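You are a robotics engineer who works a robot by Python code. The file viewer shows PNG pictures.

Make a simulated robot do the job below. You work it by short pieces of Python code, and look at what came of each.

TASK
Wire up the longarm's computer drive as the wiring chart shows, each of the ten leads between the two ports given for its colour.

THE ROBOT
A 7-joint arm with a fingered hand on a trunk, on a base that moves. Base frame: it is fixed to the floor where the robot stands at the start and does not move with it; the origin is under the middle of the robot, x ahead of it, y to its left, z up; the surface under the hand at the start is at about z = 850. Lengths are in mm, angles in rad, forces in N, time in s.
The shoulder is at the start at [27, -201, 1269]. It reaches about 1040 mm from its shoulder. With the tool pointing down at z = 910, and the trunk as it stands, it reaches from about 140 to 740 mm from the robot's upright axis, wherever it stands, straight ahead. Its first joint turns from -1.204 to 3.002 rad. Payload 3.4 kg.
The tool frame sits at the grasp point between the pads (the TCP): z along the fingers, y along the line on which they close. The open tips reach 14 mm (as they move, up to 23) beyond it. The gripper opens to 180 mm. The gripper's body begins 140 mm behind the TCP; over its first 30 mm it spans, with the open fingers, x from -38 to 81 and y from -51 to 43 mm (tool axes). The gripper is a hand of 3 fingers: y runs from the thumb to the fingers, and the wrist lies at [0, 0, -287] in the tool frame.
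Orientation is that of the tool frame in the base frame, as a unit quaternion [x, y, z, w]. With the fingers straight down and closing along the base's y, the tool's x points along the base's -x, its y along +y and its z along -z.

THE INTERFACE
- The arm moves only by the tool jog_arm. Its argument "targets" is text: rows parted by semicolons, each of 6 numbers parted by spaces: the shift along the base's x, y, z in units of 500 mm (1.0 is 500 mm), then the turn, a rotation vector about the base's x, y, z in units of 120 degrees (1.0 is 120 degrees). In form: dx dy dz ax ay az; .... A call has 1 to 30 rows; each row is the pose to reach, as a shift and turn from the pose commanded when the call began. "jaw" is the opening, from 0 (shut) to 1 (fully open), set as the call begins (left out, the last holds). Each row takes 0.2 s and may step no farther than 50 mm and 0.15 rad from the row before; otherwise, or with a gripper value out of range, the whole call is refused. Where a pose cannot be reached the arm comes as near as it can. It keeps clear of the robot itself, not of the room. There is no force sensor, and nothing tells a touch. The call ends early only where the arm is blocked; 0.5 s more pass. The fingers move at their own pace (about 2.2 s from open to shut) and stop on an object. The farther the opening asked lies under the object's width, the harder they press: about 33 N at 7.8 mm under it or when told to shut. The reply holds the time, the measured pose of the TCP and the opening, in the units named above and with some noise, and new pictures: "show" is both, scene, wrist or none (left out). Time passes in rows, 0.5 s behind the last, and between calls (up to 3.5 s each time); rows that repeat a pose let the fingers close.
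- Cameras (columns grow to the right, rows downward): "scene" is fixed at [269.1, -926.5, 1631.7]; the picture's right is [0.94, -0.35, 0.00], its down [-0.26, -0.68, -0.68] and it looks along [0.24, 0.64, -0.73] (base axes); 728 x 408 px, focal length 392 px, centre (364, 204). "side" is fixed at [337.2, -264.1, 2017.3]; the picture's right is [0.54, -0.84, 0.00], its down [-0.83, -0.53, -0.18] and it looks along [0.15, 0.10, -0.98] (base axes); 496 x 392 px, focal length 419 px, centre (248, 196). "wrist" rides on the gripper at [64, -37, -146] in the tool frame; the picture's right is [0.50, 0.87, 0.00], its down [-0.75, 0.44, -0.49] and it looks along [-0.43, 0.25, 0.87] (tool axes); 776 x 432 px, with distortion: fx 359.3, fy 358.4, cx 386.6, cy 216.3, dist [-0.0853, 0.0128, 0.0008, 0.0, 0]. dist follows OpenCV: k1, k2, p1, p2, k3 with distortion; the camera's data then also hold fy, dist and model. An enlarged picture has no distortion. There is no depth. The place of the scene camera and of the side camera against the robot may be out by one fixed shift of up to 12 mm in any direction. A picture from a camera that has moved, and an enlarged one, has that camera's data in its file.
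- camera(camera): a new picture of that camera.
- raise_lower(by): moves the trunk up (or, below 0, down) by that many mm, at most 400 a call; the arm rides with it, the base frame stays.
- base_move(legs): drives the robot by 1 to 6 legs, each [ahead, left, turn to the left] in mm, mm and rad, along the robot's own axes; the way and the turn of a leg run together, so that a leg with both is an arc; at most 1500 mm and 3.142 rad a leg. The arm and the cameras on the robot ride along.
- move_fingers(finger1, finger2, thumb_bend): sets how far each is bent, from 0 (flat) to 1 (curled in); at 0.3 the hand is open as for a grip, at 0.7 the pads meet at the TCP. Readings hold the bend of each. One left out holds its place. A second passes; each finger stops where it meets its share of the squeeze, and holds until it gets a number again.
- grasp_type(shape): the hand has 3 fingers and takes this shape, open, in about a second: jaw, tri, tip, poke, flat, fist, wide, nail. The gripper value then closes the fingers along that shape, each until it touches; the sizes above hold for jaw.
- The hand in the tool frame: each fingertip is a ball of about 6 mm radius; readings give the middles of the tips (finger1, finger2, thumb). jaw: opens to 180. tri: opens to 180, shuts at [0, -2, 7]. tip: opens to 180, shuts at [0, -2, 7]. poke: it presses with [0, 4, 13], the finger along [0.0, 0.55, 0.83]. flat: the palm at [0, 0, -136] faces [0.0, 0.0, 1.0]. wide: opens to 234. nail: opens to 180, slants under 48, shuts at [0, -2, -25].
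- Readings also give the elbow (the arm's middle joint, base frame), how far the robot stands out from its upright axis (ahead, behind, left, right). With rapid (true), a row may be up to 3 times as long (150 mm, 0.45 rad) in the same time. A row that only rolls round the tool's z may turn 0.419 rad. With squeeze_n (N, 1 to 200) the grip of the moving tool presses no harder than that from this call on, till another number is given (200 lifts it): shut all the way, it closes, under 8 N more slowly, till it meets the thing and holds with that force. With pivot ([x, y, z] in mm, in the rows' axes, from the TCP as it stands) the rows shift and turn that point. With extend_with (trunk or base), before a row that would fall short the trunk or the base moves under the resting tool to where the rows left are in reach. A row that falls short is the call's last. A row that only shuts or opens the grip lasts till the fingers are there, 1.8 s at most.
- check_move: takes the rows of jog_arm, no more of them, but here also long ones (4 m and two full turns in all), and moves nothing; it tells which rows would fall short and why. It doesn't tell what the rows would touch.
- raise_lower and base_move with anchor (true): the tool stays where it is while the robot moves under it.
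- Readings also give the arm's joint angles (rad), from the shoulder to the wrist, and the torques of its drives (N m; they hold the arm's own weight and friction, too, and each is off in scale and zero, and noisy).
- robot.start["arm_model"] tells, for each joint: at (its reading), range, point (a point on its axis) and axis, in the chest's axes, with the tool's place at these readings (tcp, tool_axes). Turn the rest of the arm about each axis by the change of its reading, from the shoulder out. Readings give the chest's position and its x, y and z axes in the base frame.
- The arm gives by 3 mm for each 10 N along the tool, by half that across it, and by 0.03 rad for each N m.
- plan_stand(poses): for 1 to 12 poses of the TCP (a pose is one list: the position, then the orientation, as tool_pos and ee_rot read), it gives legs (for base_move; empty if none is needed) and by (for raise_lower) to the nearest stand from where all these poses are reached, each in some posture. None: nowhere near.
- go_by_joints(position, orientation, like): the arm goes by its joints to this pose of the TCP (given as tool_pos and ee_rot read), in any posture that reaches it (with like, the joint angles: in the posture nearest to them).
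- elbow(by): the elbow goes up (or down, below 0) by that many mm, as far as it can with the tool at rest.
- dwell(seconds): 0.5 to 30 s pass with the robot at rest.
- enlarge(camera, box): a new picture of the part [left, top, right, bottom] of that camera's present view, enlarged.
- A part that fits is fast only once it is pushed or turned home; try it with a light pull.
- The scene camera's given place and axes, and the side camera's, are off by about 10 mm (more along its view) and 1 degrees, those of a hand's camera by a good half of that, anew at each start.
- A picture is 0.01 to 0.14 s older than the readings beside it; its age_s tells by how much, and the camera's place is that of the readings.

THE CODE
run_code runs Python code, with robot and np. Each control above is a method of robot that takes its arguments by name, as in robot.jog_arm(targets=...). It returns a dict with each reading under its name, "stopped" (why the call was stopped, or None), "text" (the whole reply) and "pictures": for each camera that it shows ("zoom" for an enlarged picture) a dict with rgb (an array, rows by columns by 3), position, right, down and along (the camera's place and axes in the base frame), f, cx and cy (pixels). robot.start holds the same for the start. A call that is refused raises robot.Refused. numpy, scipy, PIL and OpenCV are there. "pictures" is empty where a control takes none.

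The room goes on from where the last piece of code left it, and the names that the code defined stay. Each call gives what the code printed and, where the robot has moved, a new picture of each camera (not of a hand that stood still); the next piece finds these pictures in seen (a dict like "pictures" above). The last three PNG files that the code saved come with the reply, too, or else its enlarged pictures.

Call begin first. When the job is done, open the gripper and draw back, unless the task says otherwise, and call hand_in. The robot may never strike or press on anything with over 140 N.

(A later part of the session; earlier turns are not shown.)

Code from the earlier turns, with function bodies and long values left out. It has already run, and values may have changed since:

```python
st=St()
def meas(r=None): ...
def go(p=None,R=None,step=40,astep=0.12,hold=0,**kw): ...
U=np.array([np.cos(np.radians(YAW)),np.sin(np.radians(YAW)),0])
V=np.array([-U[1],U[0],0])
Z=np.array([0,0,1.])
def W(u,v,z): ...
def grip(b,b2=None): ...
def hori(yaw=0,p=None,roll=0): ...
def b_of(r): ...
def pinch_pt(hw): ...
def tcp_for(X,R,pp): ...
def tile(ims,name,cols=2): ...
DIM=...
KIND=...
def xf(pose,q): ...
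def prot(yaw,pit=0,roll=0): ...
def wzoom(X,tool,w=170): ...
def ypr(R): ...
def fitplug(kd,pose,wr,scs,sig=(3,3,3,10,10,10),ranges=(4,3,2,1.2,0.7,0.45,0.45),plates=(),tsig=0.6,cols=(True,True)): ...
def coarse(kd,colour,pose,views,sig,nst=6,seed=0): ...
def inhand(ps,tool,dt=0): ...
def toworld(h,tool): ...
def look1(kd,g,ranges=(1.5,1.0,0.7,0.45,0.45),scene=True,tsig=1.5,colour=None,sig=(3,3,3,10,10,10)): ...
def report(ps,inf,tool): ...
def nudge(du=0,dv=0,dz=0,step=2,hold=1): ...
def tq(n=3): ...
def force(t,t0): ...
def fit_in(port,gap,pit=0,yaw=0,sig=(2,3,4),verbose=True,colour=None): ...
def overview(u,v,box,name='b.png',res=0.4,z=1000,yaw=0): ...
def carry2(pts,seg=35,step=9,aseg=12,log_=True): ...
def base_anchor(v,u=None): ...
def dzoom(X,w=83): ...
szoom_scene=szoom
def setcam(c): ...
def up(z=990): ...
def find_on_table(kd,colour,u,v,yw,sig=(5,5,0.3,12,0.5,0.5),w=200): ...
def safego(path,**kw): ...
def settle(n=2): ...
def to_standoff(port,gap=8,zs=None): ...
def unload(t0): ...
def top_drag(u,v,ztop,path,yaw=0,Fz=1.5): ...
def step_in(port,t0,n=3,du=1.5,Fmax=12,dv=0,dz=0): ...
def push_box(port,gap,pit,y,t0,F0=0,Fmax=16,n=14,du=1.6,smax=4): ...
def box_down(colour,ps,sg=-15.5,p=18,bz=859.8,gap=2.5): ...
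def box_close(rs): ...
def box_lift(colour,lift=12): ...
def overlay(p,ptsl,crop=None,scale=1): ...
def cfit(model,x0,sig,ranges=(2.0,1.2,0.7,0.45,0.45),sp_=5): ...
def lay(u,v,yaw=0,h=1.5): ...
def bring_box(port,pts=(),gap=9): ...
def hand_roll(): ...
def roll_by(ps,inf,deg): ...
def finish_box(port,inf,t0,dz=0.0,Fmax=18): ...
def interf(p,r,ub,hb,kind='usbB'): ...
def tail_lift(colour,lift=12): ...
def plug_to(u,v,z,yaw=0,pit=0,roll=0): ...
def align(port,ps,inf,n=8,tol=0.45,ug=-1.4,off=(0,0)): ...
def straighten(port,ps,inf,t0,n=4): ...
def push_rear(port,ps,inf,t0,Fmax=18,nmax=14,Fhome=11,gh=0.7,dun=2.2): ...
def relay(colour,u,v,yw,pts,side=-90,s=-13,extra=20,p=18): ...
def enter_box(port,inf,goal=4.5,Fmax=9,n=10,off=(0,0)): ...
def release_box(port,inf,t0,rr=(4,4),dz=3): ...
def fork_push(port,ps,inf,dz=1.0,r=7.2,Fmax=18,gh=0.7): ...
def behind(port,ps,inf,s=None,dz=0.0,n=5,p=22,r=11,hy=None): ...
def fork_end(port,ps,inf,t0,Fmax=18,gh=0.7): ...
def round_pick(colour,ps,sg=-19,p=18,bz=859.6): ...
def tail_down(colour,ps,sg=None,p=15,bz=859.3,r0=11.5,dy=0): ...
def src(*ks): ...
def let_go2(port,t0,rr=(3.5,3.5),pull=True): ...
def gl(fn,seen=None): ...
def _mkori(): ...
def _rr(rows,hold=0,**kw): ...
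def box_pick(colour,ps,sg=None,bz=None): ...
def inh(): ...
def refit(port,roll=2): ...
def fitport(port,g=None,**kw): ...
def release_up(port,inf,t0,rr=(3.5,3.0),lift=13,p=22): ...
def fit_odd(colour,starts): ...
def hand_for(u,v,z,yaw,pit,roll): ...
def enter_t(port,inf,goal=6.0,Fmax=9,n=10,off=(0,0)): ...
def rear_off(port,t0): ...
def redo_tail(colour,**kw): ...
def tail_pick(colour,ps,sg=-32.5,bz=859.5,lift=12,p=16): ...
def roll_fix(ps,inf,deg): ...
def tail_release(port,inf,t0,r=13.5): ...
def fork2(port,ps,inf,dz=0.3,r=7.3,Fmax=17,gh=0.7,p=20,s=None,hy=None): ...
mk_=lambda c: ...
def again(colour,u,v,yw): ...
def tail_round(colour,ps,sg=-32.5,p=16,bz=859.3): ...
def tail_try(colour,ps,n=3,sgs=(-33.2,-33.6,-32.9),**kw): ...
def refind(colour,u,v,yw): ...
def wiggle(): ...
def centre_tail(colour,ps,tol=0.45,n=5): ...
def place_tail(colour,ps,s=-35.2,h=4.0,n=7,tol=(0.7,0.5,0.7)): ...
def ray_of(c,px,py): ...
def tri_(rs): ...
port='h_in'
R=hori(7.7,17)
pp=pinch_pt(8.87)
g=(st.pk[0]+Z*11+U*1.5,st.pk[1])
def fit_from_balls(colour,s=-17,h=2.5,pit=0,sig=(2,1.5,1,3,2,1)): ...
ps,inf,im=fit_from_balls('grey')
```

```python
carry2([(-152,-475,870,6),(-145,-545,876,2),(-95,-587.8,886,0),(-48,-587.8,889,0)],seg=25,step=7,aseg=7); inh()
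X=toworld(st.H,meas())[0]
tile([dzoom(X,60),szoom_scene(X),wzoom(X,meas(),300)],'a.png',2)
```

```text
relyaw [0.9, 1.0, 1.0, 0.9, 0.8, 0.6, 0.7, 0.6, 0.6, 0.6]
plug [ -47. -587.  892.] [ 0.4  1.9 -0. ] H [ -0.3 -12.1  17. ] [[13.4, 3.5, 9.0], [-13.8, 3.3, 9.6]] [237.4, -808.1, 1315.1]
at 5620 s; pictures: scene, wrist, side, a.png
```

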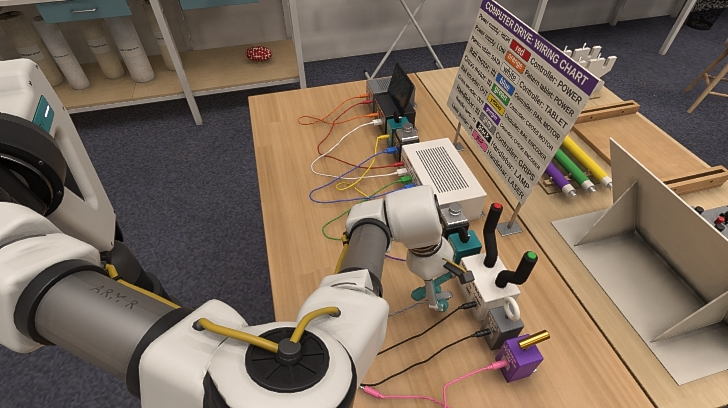

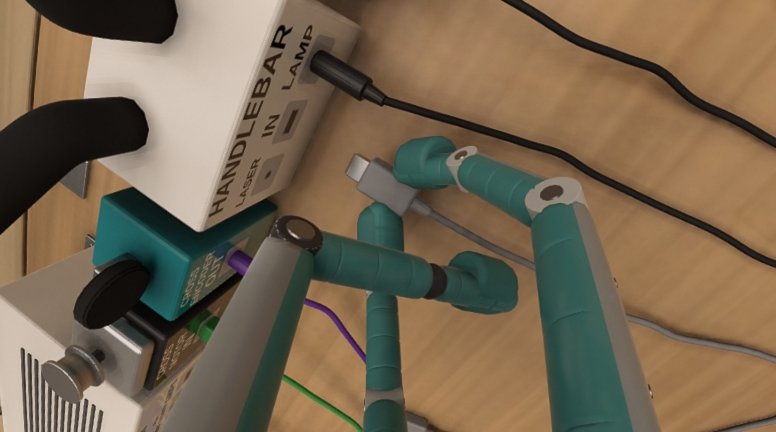

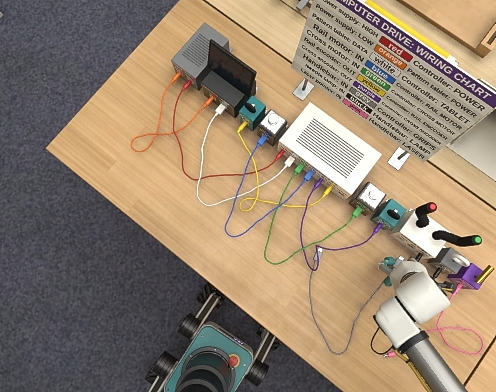

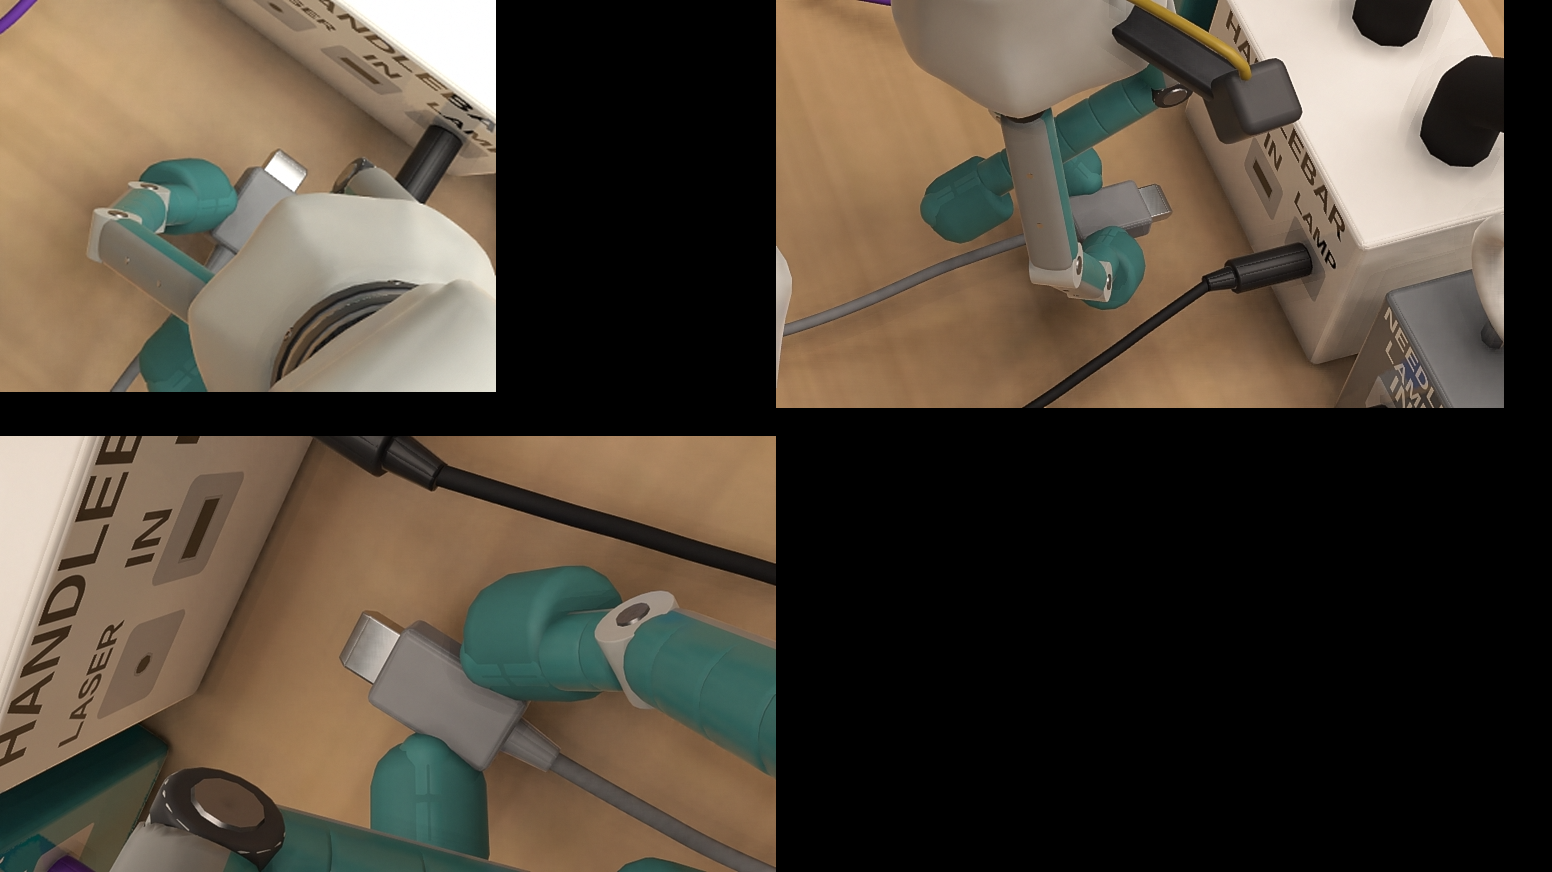

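```python
setcam('scene'); print(st.soff)
ps,inf,im=to_standoff(port,gap=9); tile([im],'a.png',1)
```

```text
{}
tip [-7.6  1.1 -0.4] root [-16.5   1.1  -0.6] ypr [-0.1  1.  -0.2] inl 0.88 ncc 0.83 dt [-0.4 -1.1 -0.7] [-0.   0.1] balls [-17.3 -13.6   3.8] [-16.7  13.6   3.5]
at 5623 s; pictures: scene, wrist, side, a.png
```

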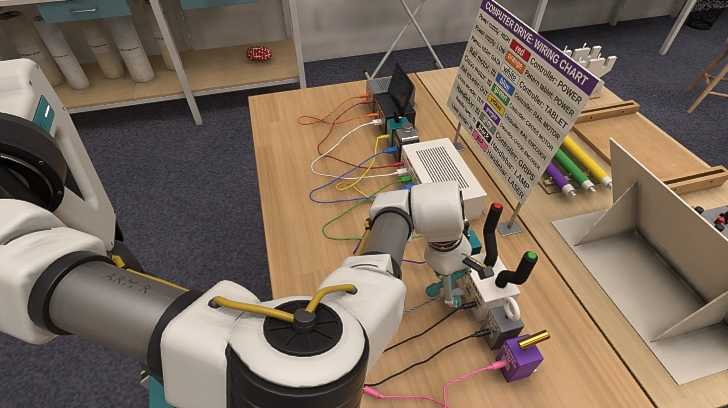

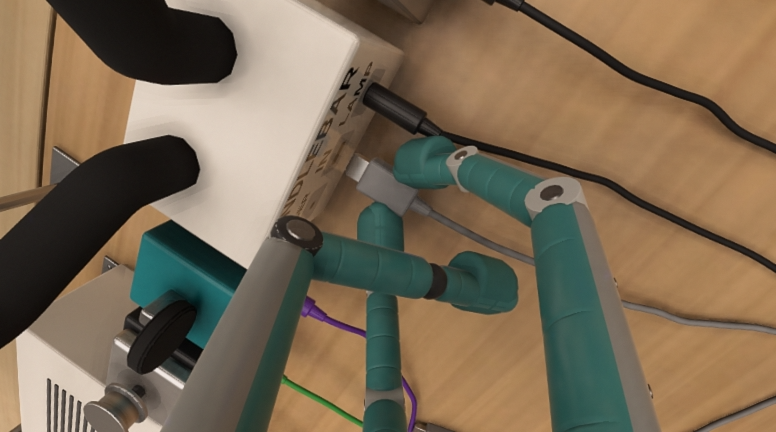

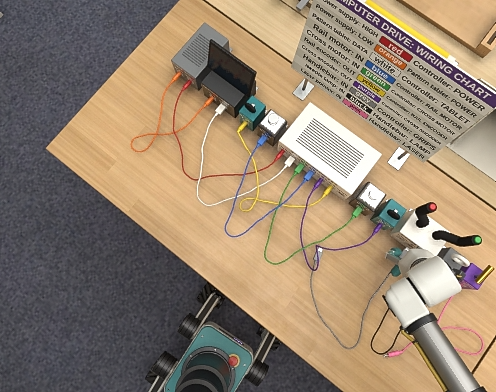

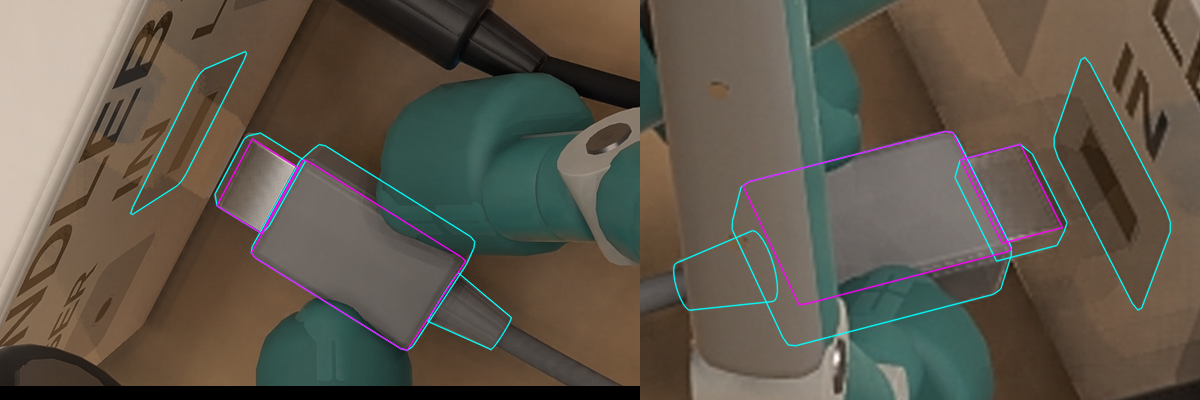

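```python
ps,inf,ims=align(port,ps,inf,ug=-1.8); tile(ims[-1:],'a.png',1); print(st.last['fingertips'][:2])
```

```text
tip [-4.9  0.1  0.2] root [-13.8   0.1   0.1] ypr [ 0.   0.8 -0.3] inl 0.88 ncc 0.84 dt [ 0.3 -0.1 -0.2] [0.  0.1] balls [-17.3 -13.7   3.8] [-16.6  13.5   3.6]
tip [-2.4  0.2 -0.8] root [-11.3   0.2  -0.9] ypr [-0.1  0.7  0.1] inl 0.85 ncc 0.80 dt [1.2 0.7 0.3] [0.  0.1] balls [-17.2 -13.7   4. ] [-16.6  13.5   3.5]
tip [-2.2 -0.7  0.4] root [-11.1  -0.7   0.2] ypr [-0.1  1.2 -0.6] inl 0.83 ncc 0.79 dt [ 0.8 -0.8 -0.2] [0.  0.1] balls [-17.2 -13.7   3.9] [-16.7  13.5   3.8]
tip [-2.1 -0.7  0.4] root [-11.   -0.7   0.2] ypr [-0.3  1.5 -0. ] inl 0.82 ncc 0.80 dt [ 0.8 -0.8 -0.3] [0.  0.1] balls [-17.2 -13.8   4.2] [-16.7  13.4   3.8]
tip [-1.4 -0.1 -0.7] root [-10.3  -0.   -0.9] ypr [-0.3  1.6 -0.4] inl 0.77 ncc 0.78 dt [ 0.6 -1.  -0.1] [0.  0.1] balls [-17.2 -13.8   4.1] [-16.7  13.4   3.8]
tip [-1.3  0.  -0.5] root [-10.2   0.1  -0.7] ypr [-0.2  1.4 -0.4] inl 0.80 ncc 0.79 dt [ 0.4 -1.1 -0.2] [0.  0.1] balls [-17.2 -13.7   4. ] [-16.7  13.5   3.7]
tip [-0.8  0.1  0.2] root [-9.7  0.2 -0.1] ypr [-0.5  2.1 -0.8] inl 0.71 ncc 0.79 dt [ 0.5 -0.7  0.4] [0.  0.1] balls [-17.2 -13.7   3.9] [-16.8  13.5   3.8]
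[[13.4, 3.5, 9.0], [-13.8, 3.3, 9.6]]
at 5627 s; pictures: scene, wrist, side, a.png
```

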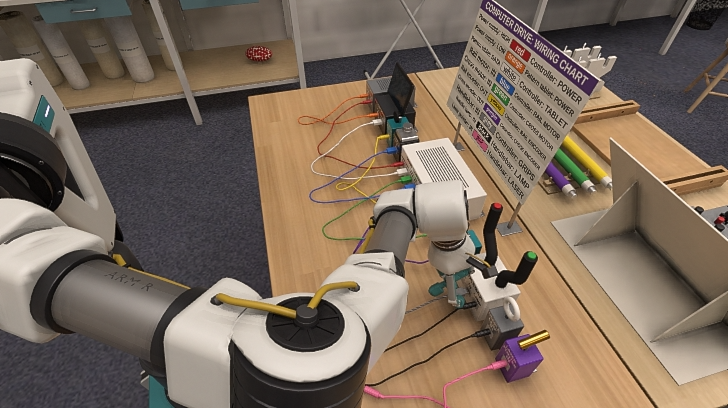

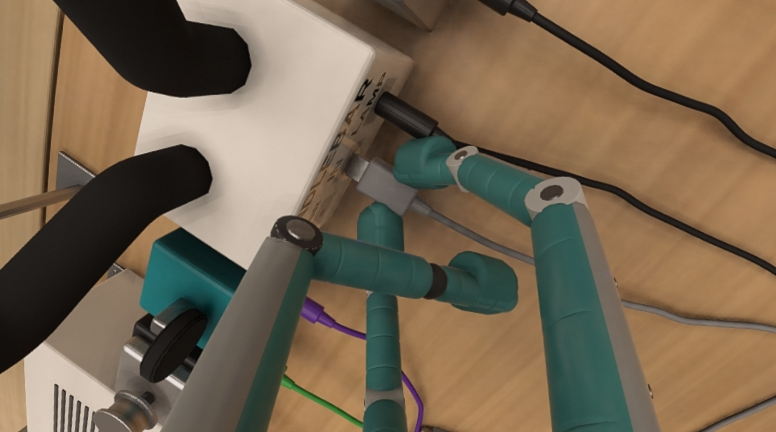

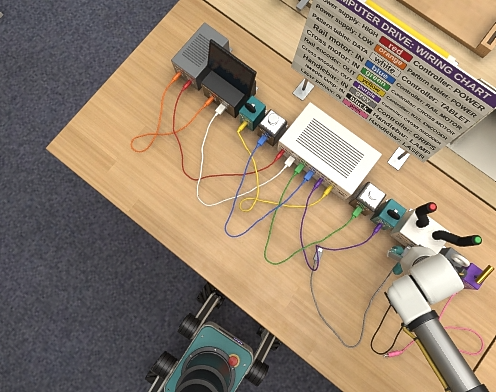

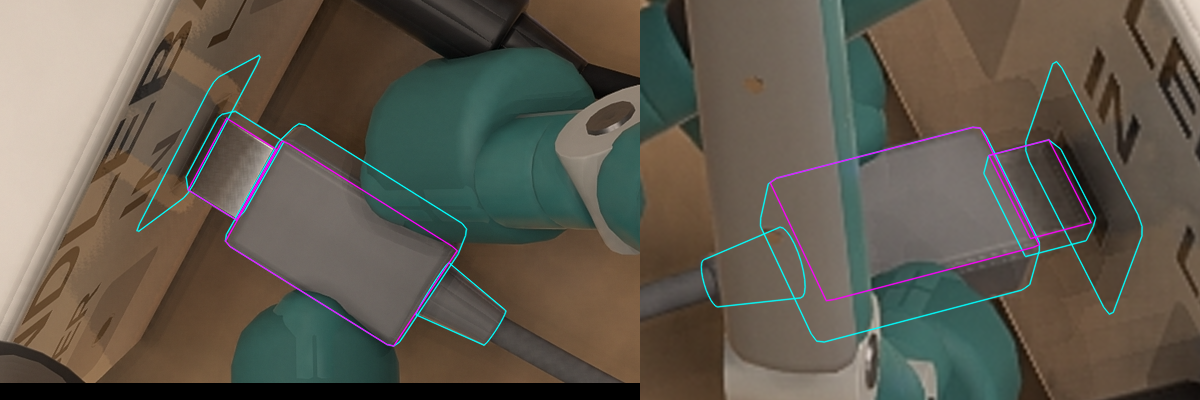

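```python
ps,inf,ims,t0=enter_box(port,inf,goal=4.3); tile(ims[-2:],'a.png',1)
```

```text
tip [-0.4 -0.5  1.6] root [-9.3 -0.4  1.2] ypr [-0.2  2.6 -0.5] inl 0.88 ncc 0.78 dt [ 1.  -0.4 -0.1] [0.  0.1] balls [-16.8 -13.7   4.2] [-16.3  13.5   4. ]
     F [-0.  -0.3  0.6] [[13.4, 3.5, 9.0], [-13.8, 3.3, 9.6]]
tip [-0.3 -0.3  1.3] root [-9.1 -0.2  0.9] ypr [-0.6  2.8 -0.1] inl 0.87 ncc 0.79 dt [ 1.  -0.4 -0.1] [0.  0.1] balls [-15.4 -14.    3.7] [-16.2  13.4   4. ]
     F [ 1.3  0.2 -0.5] [[13.6, 2.5, 10.0], [-13.8, 3.3, 9.6]]
tip [ 0.9  0.7 -0.3] root [-8.   0.8 -0.8] ypr [-0.7  3.3  0.2] inl 0.91 ncc 0.77 dt [ 0.8 -0.3  0.2] [0.  0.1] balls [-16.  -13.1   4.1] [-16.5  12.8   4.6]
     F [ 2.7  0.5 -1.4] [[12.8, 3.7, 9.5], [-13.1, 4.0, 9.0]]
tip [ 1.4  0.7 -0.1] root [-7.5  0.9 -0.7] ypr [-1.7  3.5  0.8] inl 0.86 ncc 0.76 dt [ 0.9 -0.6 -0.2] [-0.   0.1] balls [-15.6 -13.3   3.6] [-15.4  12.9   3.9]
     F [ 4.8  0.1 -2.2] [[13.0, 4.6, 10.3], [-13.2, 3.9, 9.9]]
gap 7.3 depth 1.6 yaw 0.3 pit 3.5 roll -0.1 off [0.2 0.1] inl 0.92 ncc 0.74 score 873 dt [ 1.  -0.6  0.4] balls [-15.7 -13.4   3.6] [-16.2  12.2   3.8]
     F [ 3.8 -0.5 -0.6] [[13.0, 4.6, 10.3], [-12.6, 5.5, 10.0]]
gap 7.1 depth 1.8 yaw 0.8 pit 3.6 roll -0.2 off [0.1 0.1] inl 0.86 ncc 0.72 score 894 dt [1.8 0.1 0.3] balls [-15.4 -13.3   3.5] [-15.7  12.3   3.7]
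     F [ 5.3  0.2 -1.7] [[13.0, 4.6, 10.3], [-12.6, 5.5, 10.0]]
gap 6.9 depth 2.0 yaw -0.1 pit 2.3 roll 0.2 off [0.2 0. ] inl 0.84 ncc 0.74 score 874 dt [ 0.5 -0.4  0.3] balls [-15.9 -12.8   4.1] [-15.5  13.1   3.9]
     F [ 5.6  0.4 -1. ] [[12.8, 5.9, 9.6], [-13.1, 5.9, 9.8]]
gap 6.8 depth 2.1 yaw -0.1 pit 0.8 roll -0.3 off [0.1 0.1] inl 0.86 ncc 0.74 score 877 dt [-0.2 -0.9  0.1] balls [-16.1 -13.3   3.8] [-15.1  11.7   4.5]
     F [ 6.8  0.9 -1. ] [[13.4, 7.7, 10.1], [-11.6, 6.9, 9.7]]
gap 6.0 depth 2.9 yaw -0.2 pit 1.9 roll -0.1 off [ 0. -0.] inl 0.83 ncc 0.71 score 877 dt [0.5 0.2 0.6] balls [-15.8 -13.1   3.1] [-15.   13.2   4.3]
     F [ 8.   0.2 -1.9] [[13.1, 8.0, 10.8], [-13.2, 7.2, 9.8]]
gap 5.6 depth 3.3 yaw -0.7 pit 3.8 roll -0.4 off [ 0.  -0.1] inl 0.77 ncc 0.69 score 805 dt [ 1.9 -0.9  0.4] balls [-14.4 -13.3   3. ] [-15.8  13.7   3.9]
     F [ 9.6 -0.  -2.2] [[13.1, 8.0, 10.8], [-14.0, 9.2, 9.9]]
at 5641 s; pictures: scene, wrist, side, a.png
```

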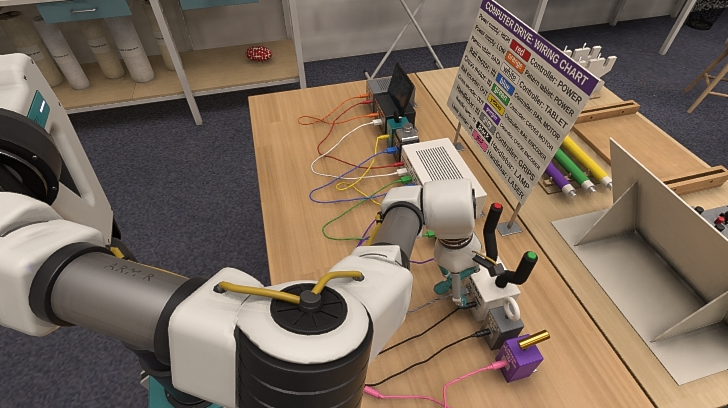

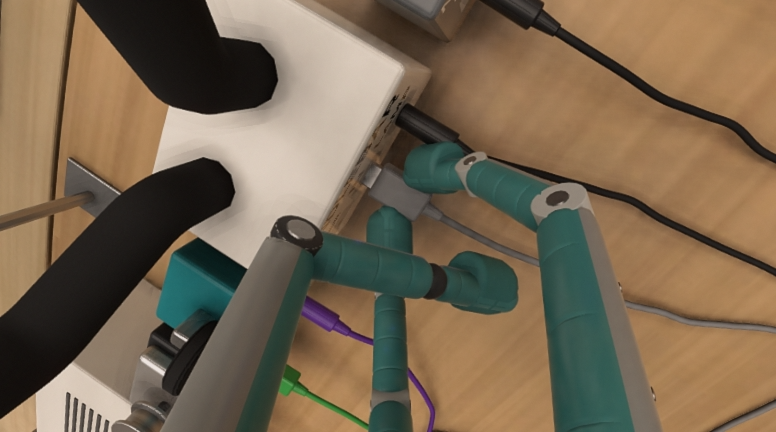

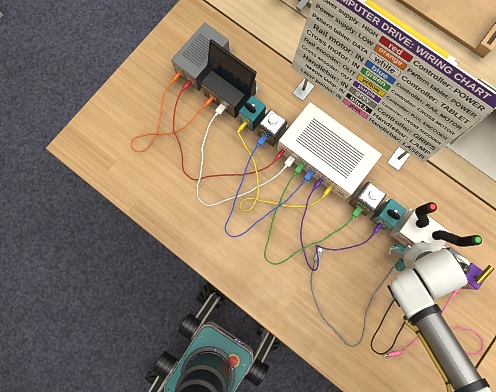

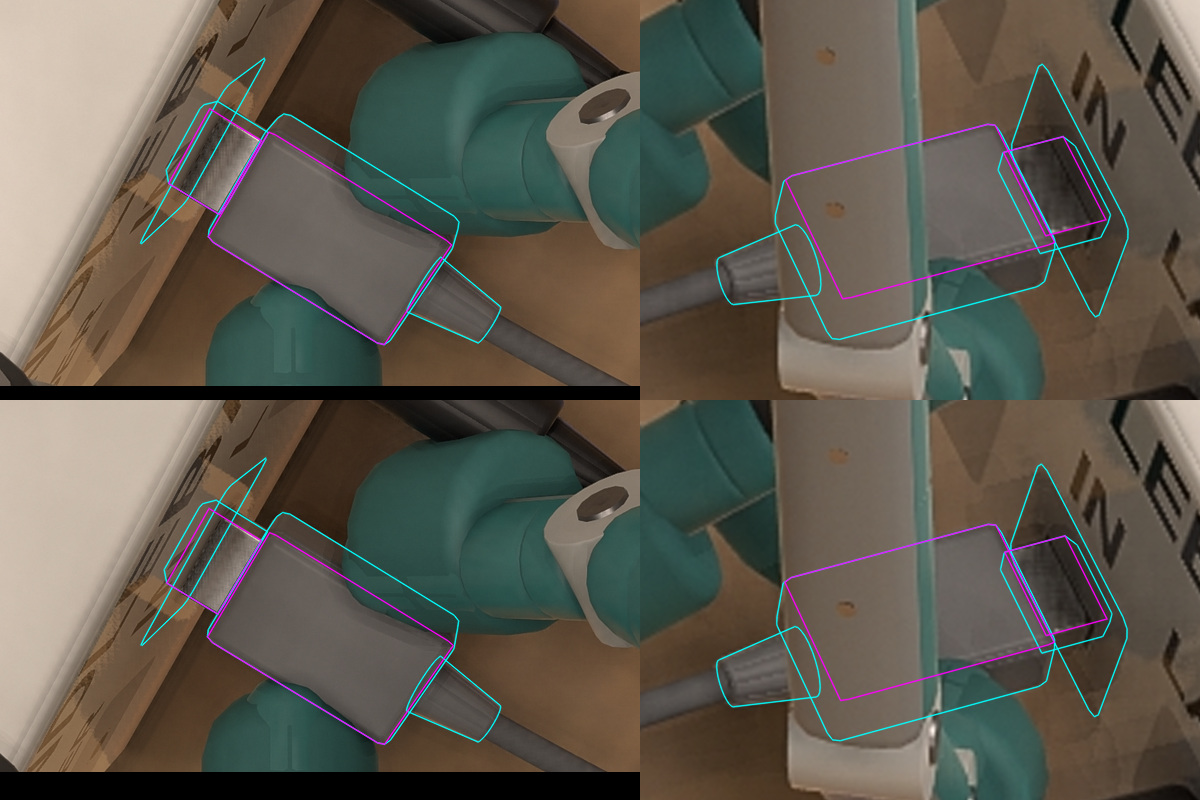

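```python
def more_box(port,inf,t0,goal=4.4,Fmax=13,n=4):
    d=DIM[KIND[st.colour]]; gap,pit,y=inf['gap'],inf['pit'],inf['yaw']; ims=[]
    for k in range(n):
        L=gap+16; nudge(1.4,np.clip(L*np.radians(y)*0.6,-.8,.8),np.clip(L*np.radians(pit)*0.5,-.6,.6),step=1); F=force(tq(2),t0); f=st.last['fingertips'][:2]
        ps,inf,im=fit_in(port,gap-0.6,pit,y,sig=(1.5,2,3)); ims.append(im); print('     F',F.round(1),f); st.inf=inf
        gap,pit,y=inf['gap'],inf['pit'],inf['yaw']; sb=np.mean([q[0] for q in inf['balls']])
        if F[0]>Fmax or abs(pit)>6 or abs(y)>5 or d['ml']-gap>goal or sb>-12.5: break
    return ps,inf,ims
ps,inf,ims=more_box(port,inf,t0); tile(ims[-1:],'a.png',1); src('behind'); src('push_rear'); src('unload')
```

```text
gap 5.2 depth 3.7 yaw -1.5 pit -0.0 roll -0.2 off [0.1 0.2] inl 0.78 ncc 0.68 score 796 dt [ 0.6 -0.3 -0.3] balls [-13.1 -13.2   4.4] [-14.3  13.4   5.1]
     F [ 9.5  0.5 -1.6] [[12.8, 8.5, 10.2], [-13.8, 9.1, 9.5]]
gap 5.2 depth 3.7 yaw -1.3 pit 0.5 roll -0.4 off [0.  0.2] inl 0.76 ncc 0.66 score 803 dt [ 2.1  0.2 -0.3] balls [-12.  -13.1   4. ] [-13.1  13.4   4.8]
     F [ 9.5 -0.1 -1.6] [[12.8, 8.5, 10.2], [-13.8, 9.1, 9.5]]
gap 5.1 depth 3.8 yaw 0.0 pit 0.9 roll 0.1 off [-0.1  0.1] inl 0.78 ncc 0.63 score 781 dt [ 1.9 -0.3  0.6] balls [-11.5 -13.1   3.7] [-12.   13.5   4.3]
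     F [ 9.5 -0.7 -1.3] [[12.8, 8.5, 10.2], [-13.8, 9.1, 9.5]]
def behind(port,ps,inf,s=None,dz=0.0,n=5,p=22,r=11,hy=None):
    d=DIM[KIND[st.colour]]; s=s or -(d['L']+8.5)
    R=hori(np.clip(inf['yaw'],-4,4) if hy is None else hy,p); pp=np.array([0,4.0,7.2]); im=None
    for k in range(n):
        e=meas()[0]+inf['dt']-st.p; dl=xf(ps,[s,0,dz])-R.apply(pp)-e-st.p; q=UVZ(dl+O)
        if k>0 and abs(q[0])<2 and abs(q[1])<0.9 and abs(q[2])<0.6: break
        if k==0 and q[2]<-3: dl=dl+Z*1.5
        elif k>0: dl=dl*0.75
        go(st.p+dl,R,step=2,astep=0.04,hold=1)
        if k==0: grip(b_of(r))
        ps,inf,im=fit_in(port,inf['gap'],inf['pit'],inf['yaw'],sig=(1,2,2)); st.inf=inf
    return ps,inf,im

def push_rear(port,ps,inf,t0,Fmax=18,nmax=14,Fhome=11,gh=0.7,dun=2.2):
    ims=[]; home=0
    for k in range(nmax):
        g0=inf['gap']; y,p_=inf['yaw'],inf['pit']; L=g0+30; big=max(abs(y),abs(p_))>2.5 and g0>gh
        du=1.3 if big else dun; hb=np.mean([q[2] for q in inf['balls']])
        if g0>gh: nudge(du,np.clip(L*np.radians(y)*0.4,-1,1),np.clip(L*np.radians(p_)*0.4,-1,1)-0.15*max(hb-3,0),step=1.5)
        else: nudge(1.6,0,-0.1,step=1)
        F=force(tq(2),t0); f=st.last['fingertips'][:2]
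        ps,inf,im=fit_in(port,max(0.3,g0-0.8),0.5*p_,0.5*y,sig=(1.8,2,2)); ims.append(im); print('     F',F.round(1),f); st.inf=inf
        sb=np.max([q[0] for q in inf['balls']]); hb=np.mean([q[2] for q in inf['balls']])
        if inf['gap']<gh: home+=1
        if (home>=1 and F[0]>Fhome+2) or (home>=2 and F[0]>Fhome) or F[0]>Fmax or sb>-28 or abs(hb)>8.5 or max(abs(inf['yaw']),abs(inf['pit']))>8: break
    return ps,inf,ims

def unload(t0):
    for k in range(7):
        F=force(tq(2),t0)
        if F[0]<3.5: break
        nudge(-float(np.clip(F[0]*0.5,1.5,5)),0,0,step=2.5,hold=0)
at 5645 s; pictures: scene, wrist, side, a.png
```

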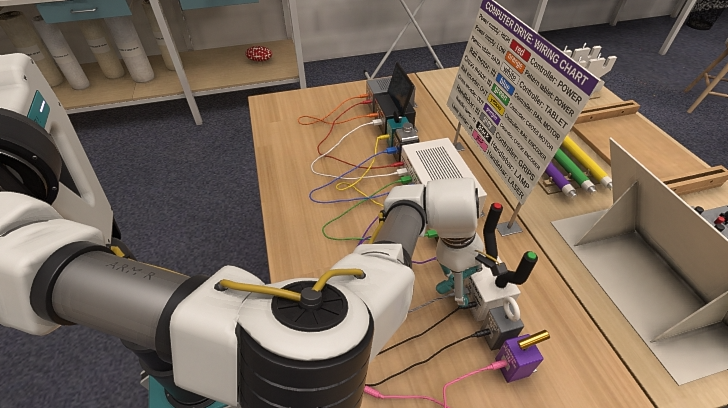

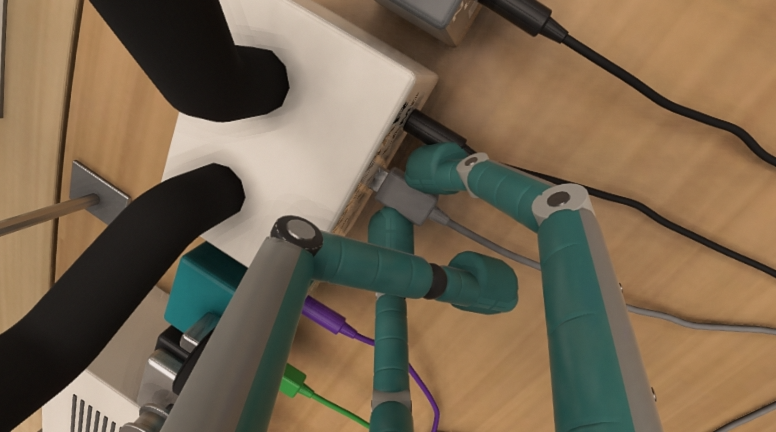

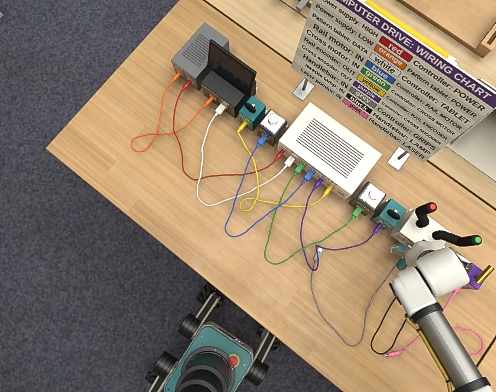

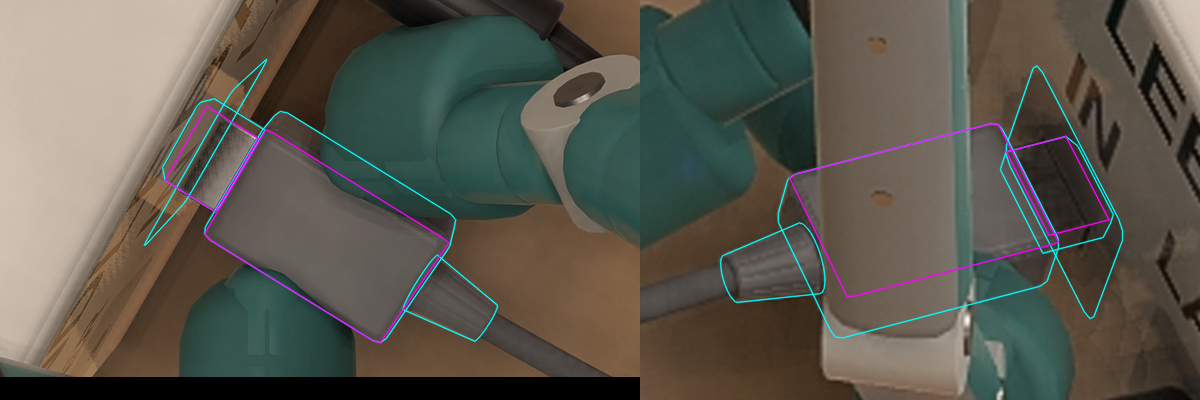

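```python
ps,inf,im=release_box(port,inf,t0,rr=(4,4)); tile([im],'a.png',1)
```

```text
[[14.6, 7.7, 7.6], [-15.3, 9.0, 7.2]]
gap 5.2 depth 3.7 yaw -2.0 pit 0.3 roll -0.6 off [0.2 0.1] inl 0.86 ncc 0.91 score 1069 dt [ 1.7 -0.3  0.4] balls [-33.2 -16.2   9.4] [-35.2  13.7   9.8]
at 5653 s; pictures: scene, wrist, side, a.png
```

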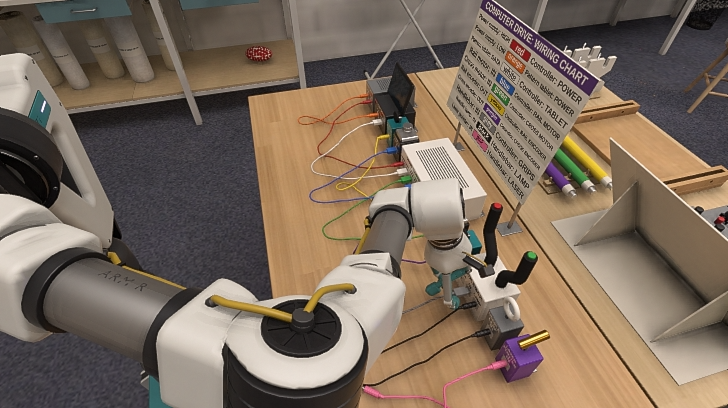

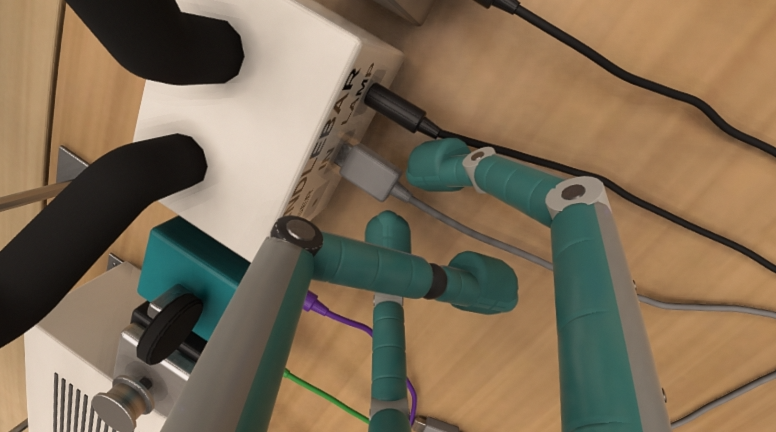

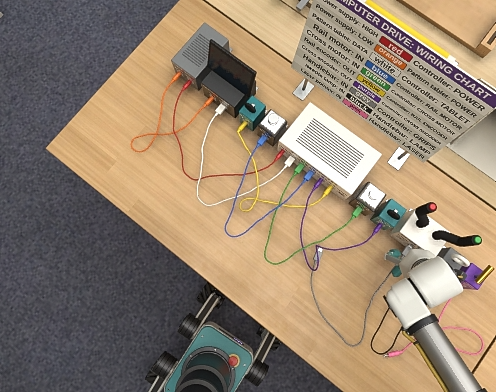

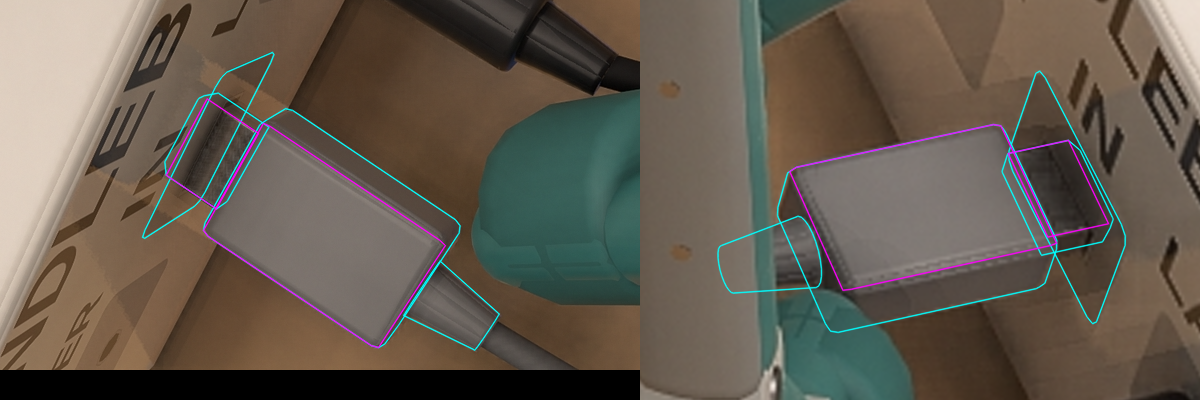

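```python
ps,inf=fork2(port,ps,inf,r=8.0,p=21)
```

```text
gap 5.4 depth 3.5 yaw -1.2 pit -2.0 roll -0.3 off [0.1 0.1] inl 0.91 ncc 0.57 score 1091 dt [ 0.6 -0.2  0. ] balls [-39.  -11.6  -0.9] [-38.5  12.   -0.2]
  closed [[7.6, 3.5, 6.9], [-8.0, 3.3, 6.3]] [0.5 0.5 0.9]
gap 5.5 depth 3.4 yaw -2.6 pit -4.8 roll 2.8 off [0.2 0. ] inl 0.90 ncc 0.59 score 1050 dt [ 0.7 -0.1 -0.2] balls [-35.5  -8.5  -0.5] [-35.9   7.1  -0.7]
gap 5.5 depth 3.4 yaw -1.5 pit -2.5 roll -0.3 off [0.1 0.1] inl 0.92 ncc 0.54 score 1072 dt [0.3 0.1 0.3] balls [-35.   -8.6  -1.1] [-36.3   7.1   0.6]
     F [1.5 0.3 0.2] [[7.6, 3.5, 6.9], [-8.1, 4.1, 4.9]]
gap 5.6 depth 3.3 yaw -1.3 pit -2.7 roll -0.3 off [0.1 0.1] inl 0.93 ncc 0.51 score 1082 dt [0.6 0.1 0.5] balls [-34.5  -8.4  -1.2] [-36.8   7.   -0.4]
     F [ 3.2  0.3 -0.6] [[7.6, 3.5, 6.9], [-7.8, 5.4, 5.3]]
gap 5.6 depth 3.3 yaw -1.1 pit -1.1 roll -0.1 off [0.1 0.1] inl 0.91 ncc 0.47 score 1076 dt [ 1.2 -0.3  0.2] balls [-36.2  -7.5  -1.3] [-35.8   7.1  -0.3]
     F [ 4.   0.1 -0.1] [[6.8, 6.0, 6.1], [-7.8, 5.4, 5.3]]
gap 5.6 depth 3.3 yaw -0.6 pit -0.7 roll -0.1 off [0.1 0. ] inl 0.92 ncc 0.53 score 1086 dt [ 1.4 -1.2  0.7] balls [-33.6  -7.5  -2. ] [-33.    8.2  -2.4]
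     F [4.2 0.1 0.5] [[6.8, 6.0, 6.1], [-8.9, 5.9, 6.7]]
gap 5.0 depth 3.9 yaw 1.4 pit 0.8 roll 0.6 off [-0.1 -0.1] inl 0.91 ncc 0.49 score 1109 dt [0.2 0.1 0.2] balls [-30.5  -9.   -2.4] [-31.    6.9  -3.3]
     F [ 8.1 -0.1  1.6] [[9.2, 1.6, 8.6], [-6.6, 3.1, 8.9]]
gap 4.4 depth 4.5 yaw 1.3 pit 1.6 roll -0.1 off [-0.1 -0.1] inl 0.93 ncc 0.52 score 1105 dt [ 0.5 -1.1  0.2] balls [-31.9  -8.7  -2.2] [-30.8   7.9  -2.2]
     F [10.8  0.1  1.9] [[8.9, 3.2, 8.4], [-7.8, 3.0, 8.5]]
gap 0.6 depth 8.3 yaw -0.4 pit 0.3 roll 0.3 off [-0.1 -0. ] inl 0.90 ncc 0.53 score 1095 dt [ 0.4 -0.7 -0.7] balls [-31.1  -8.7  -2. ] [-31.6   7.9  -2.8]
     F [ 9.2 -0.2  1.5] [[8.7, 1.9, 8.1], [-7.8, 3.0, 8.5]]
gap -3.1 depth 12.0 yaw -0.3 pit 1.0 roll 0.1 off [-0.1  0. ] inl 0.86 ncc 0.52 score 1126 dt [ 1.  -1.6 -0. ] balls [-34.6  -9.3  -0.9] [-35.1   7.3  -1.7]
     F [ 9.8 -0.4  1.6] [[8.7, 1.9, 8.1], [-7.8, 3.0, 8.5]]
gap 0.1 depth 8.8 yaw -0.1 pit 0.4 roll 0.2 off [-0.1  0. ] inl 0.91 ncc 0.53 score 1116 dt [ 1.2 -1.6 -0.1] balls [-31.5  -9.1  -2.1] [-31.4   7.6  -2.1]
     F [11.   0.1  1.3] [[8.9, 2.7, 8.6], [-7.8, 3.0, 8.5]]
gap 0.4 depth 8.5 yaw 0.2 pit 0.9 roll 0.4 off [-0.2  0.1] inl 0.92 ncc 0.77 score 1108 dt [ 1.6 -0.1 -0. ] balls [-31.5  -7.4  -2.6] [-31.2   7.8  -1.6]
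     F [10.8  0.7 -0.1] [[7.3, 7.6, 7.5], [-7.9, 7.4, 6.5]]
gap 0.5 depth 8.4 yaw 0.3 pit 1.6 roll 0.4 off [-0.2  0. ] inl 0.93 ncc 0.68 score 1104 dt [ 0.7 -0.4 -0.5] balls [-30.8  -7.6  -3. ] [-30.9   8.1  -2.9]
     F [16.3  0.8 -1.3] [[6.8, 4.9, 8.6], [-8.9, 5.4, 8.3]]
[5.7 0.7 3.3] [[7.5, -1.7, 7.7], [-9.1, -1.4, 6.7]]
gap -2.7 depth 11.6 yaw -0.3 pit 0.5 roll -0.1 off [-0.1  0.1] inl 0.81 ncc 0.69 score 1173 dt [ 2.3 -1.8  0.5] balls [-55.2 -20.3  19.1] [-55.4  17.2  19.4]
at 5683 s; pictures: scene, wrist, side, a.png
```

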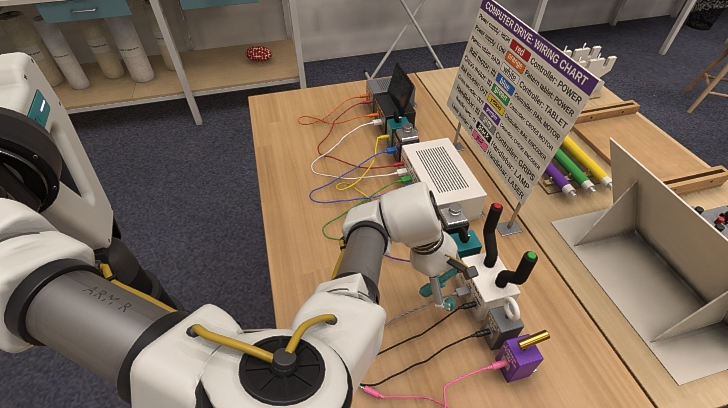

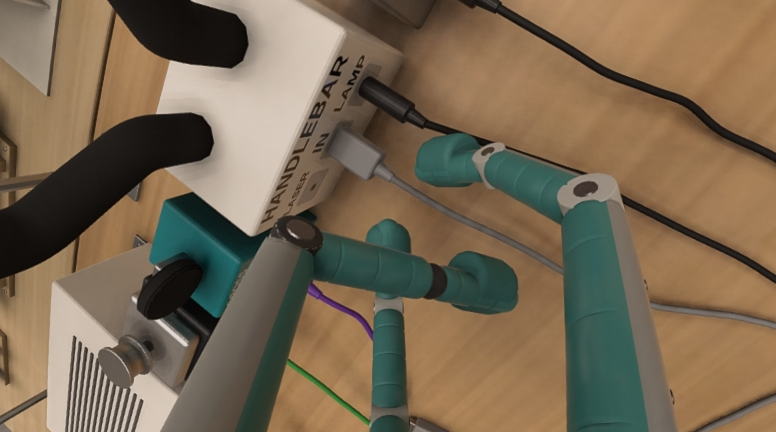

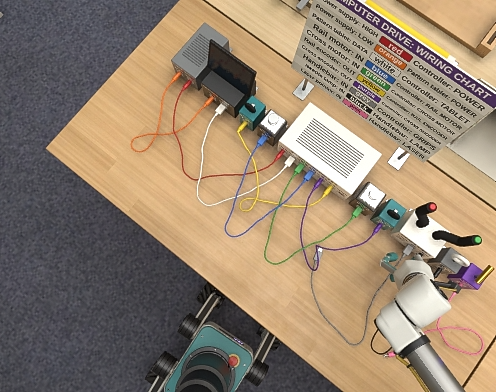

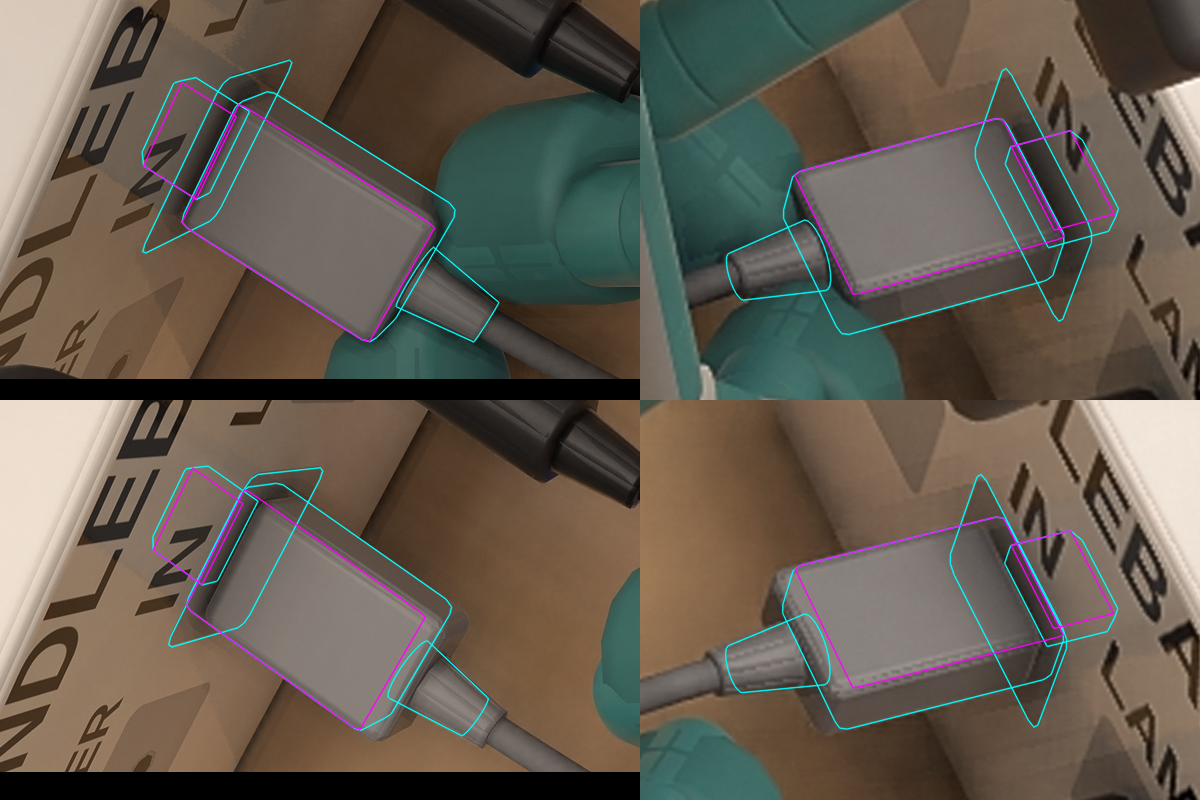

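```python
go(st.p+Z*50-U*40,step=15); base_anchor(-260,-705)
overview(-200,-430,(-20,-380,-290,-590),z=1000)
tile([dzoom(W(-170,-400,870),80),szoom_scene(W(-170,-400,870))],'a.png',2)
```

```text
base None (array([-705.09, -255.88]), -0.003) tool [ -87. -579.  970.] [127.9, -743.5, 1327.5]
at 5692 s; pictures: scene, wrist, side, b.png, a.png
```

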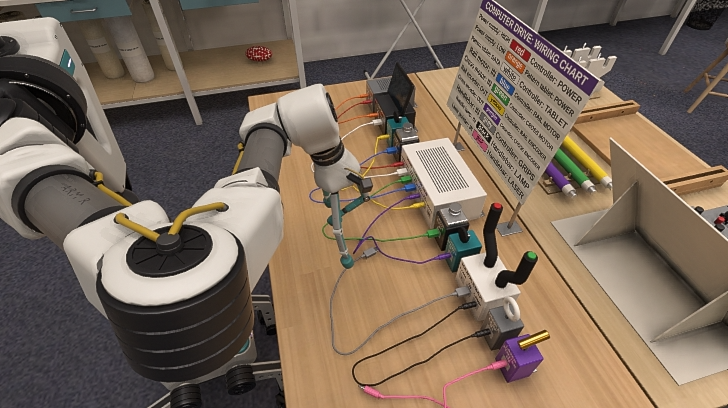

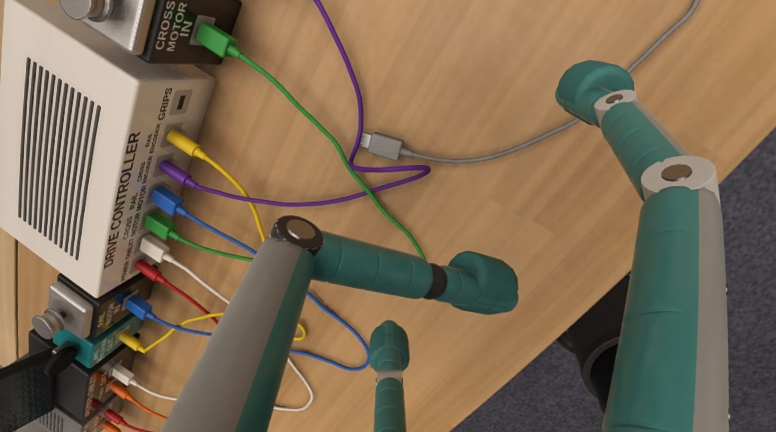

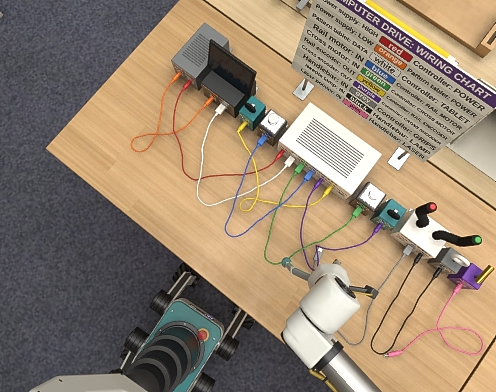

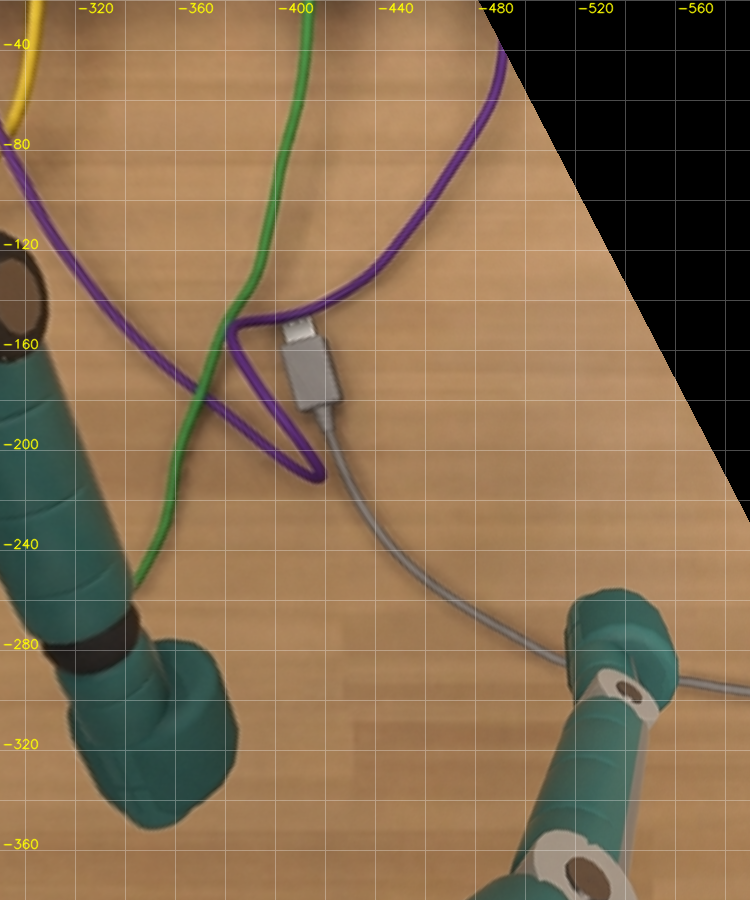

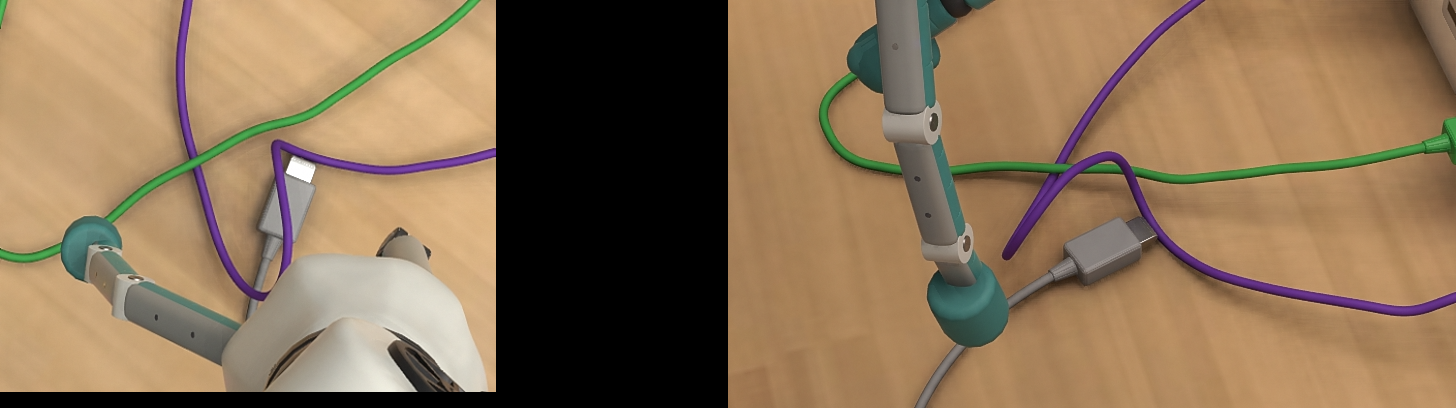

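```python
port='c_grips'
ps,im=find_on_table('usbA','grey',-156,-409,12,(4,4,.3,6,.5,.5),w=140)
yw=ypr(ps[1])[0]; R=hori(yw,17); pp=pinch_pt(8.87); grip(b_of(22))
safego([(tcp_for(W(-178,-455,935),R,pp),R)]); go(tcp_for(W(-178,-455,878),R,pp),R,step=10)
X=xf(ps,[-16,0,0]); X[2]=878; go(tcp_for(X,R,pp),R,step=5,hold=1)
tile([im,wzoom(X,meas(),300),szoom_scene(X)],'a.png',2)
```

```text
grey at [-156.6 -411.   855.8] yaw 15.8 inl 0.79 score 496
at 5698 s; pictures: scene, wrist, side, a.png
```

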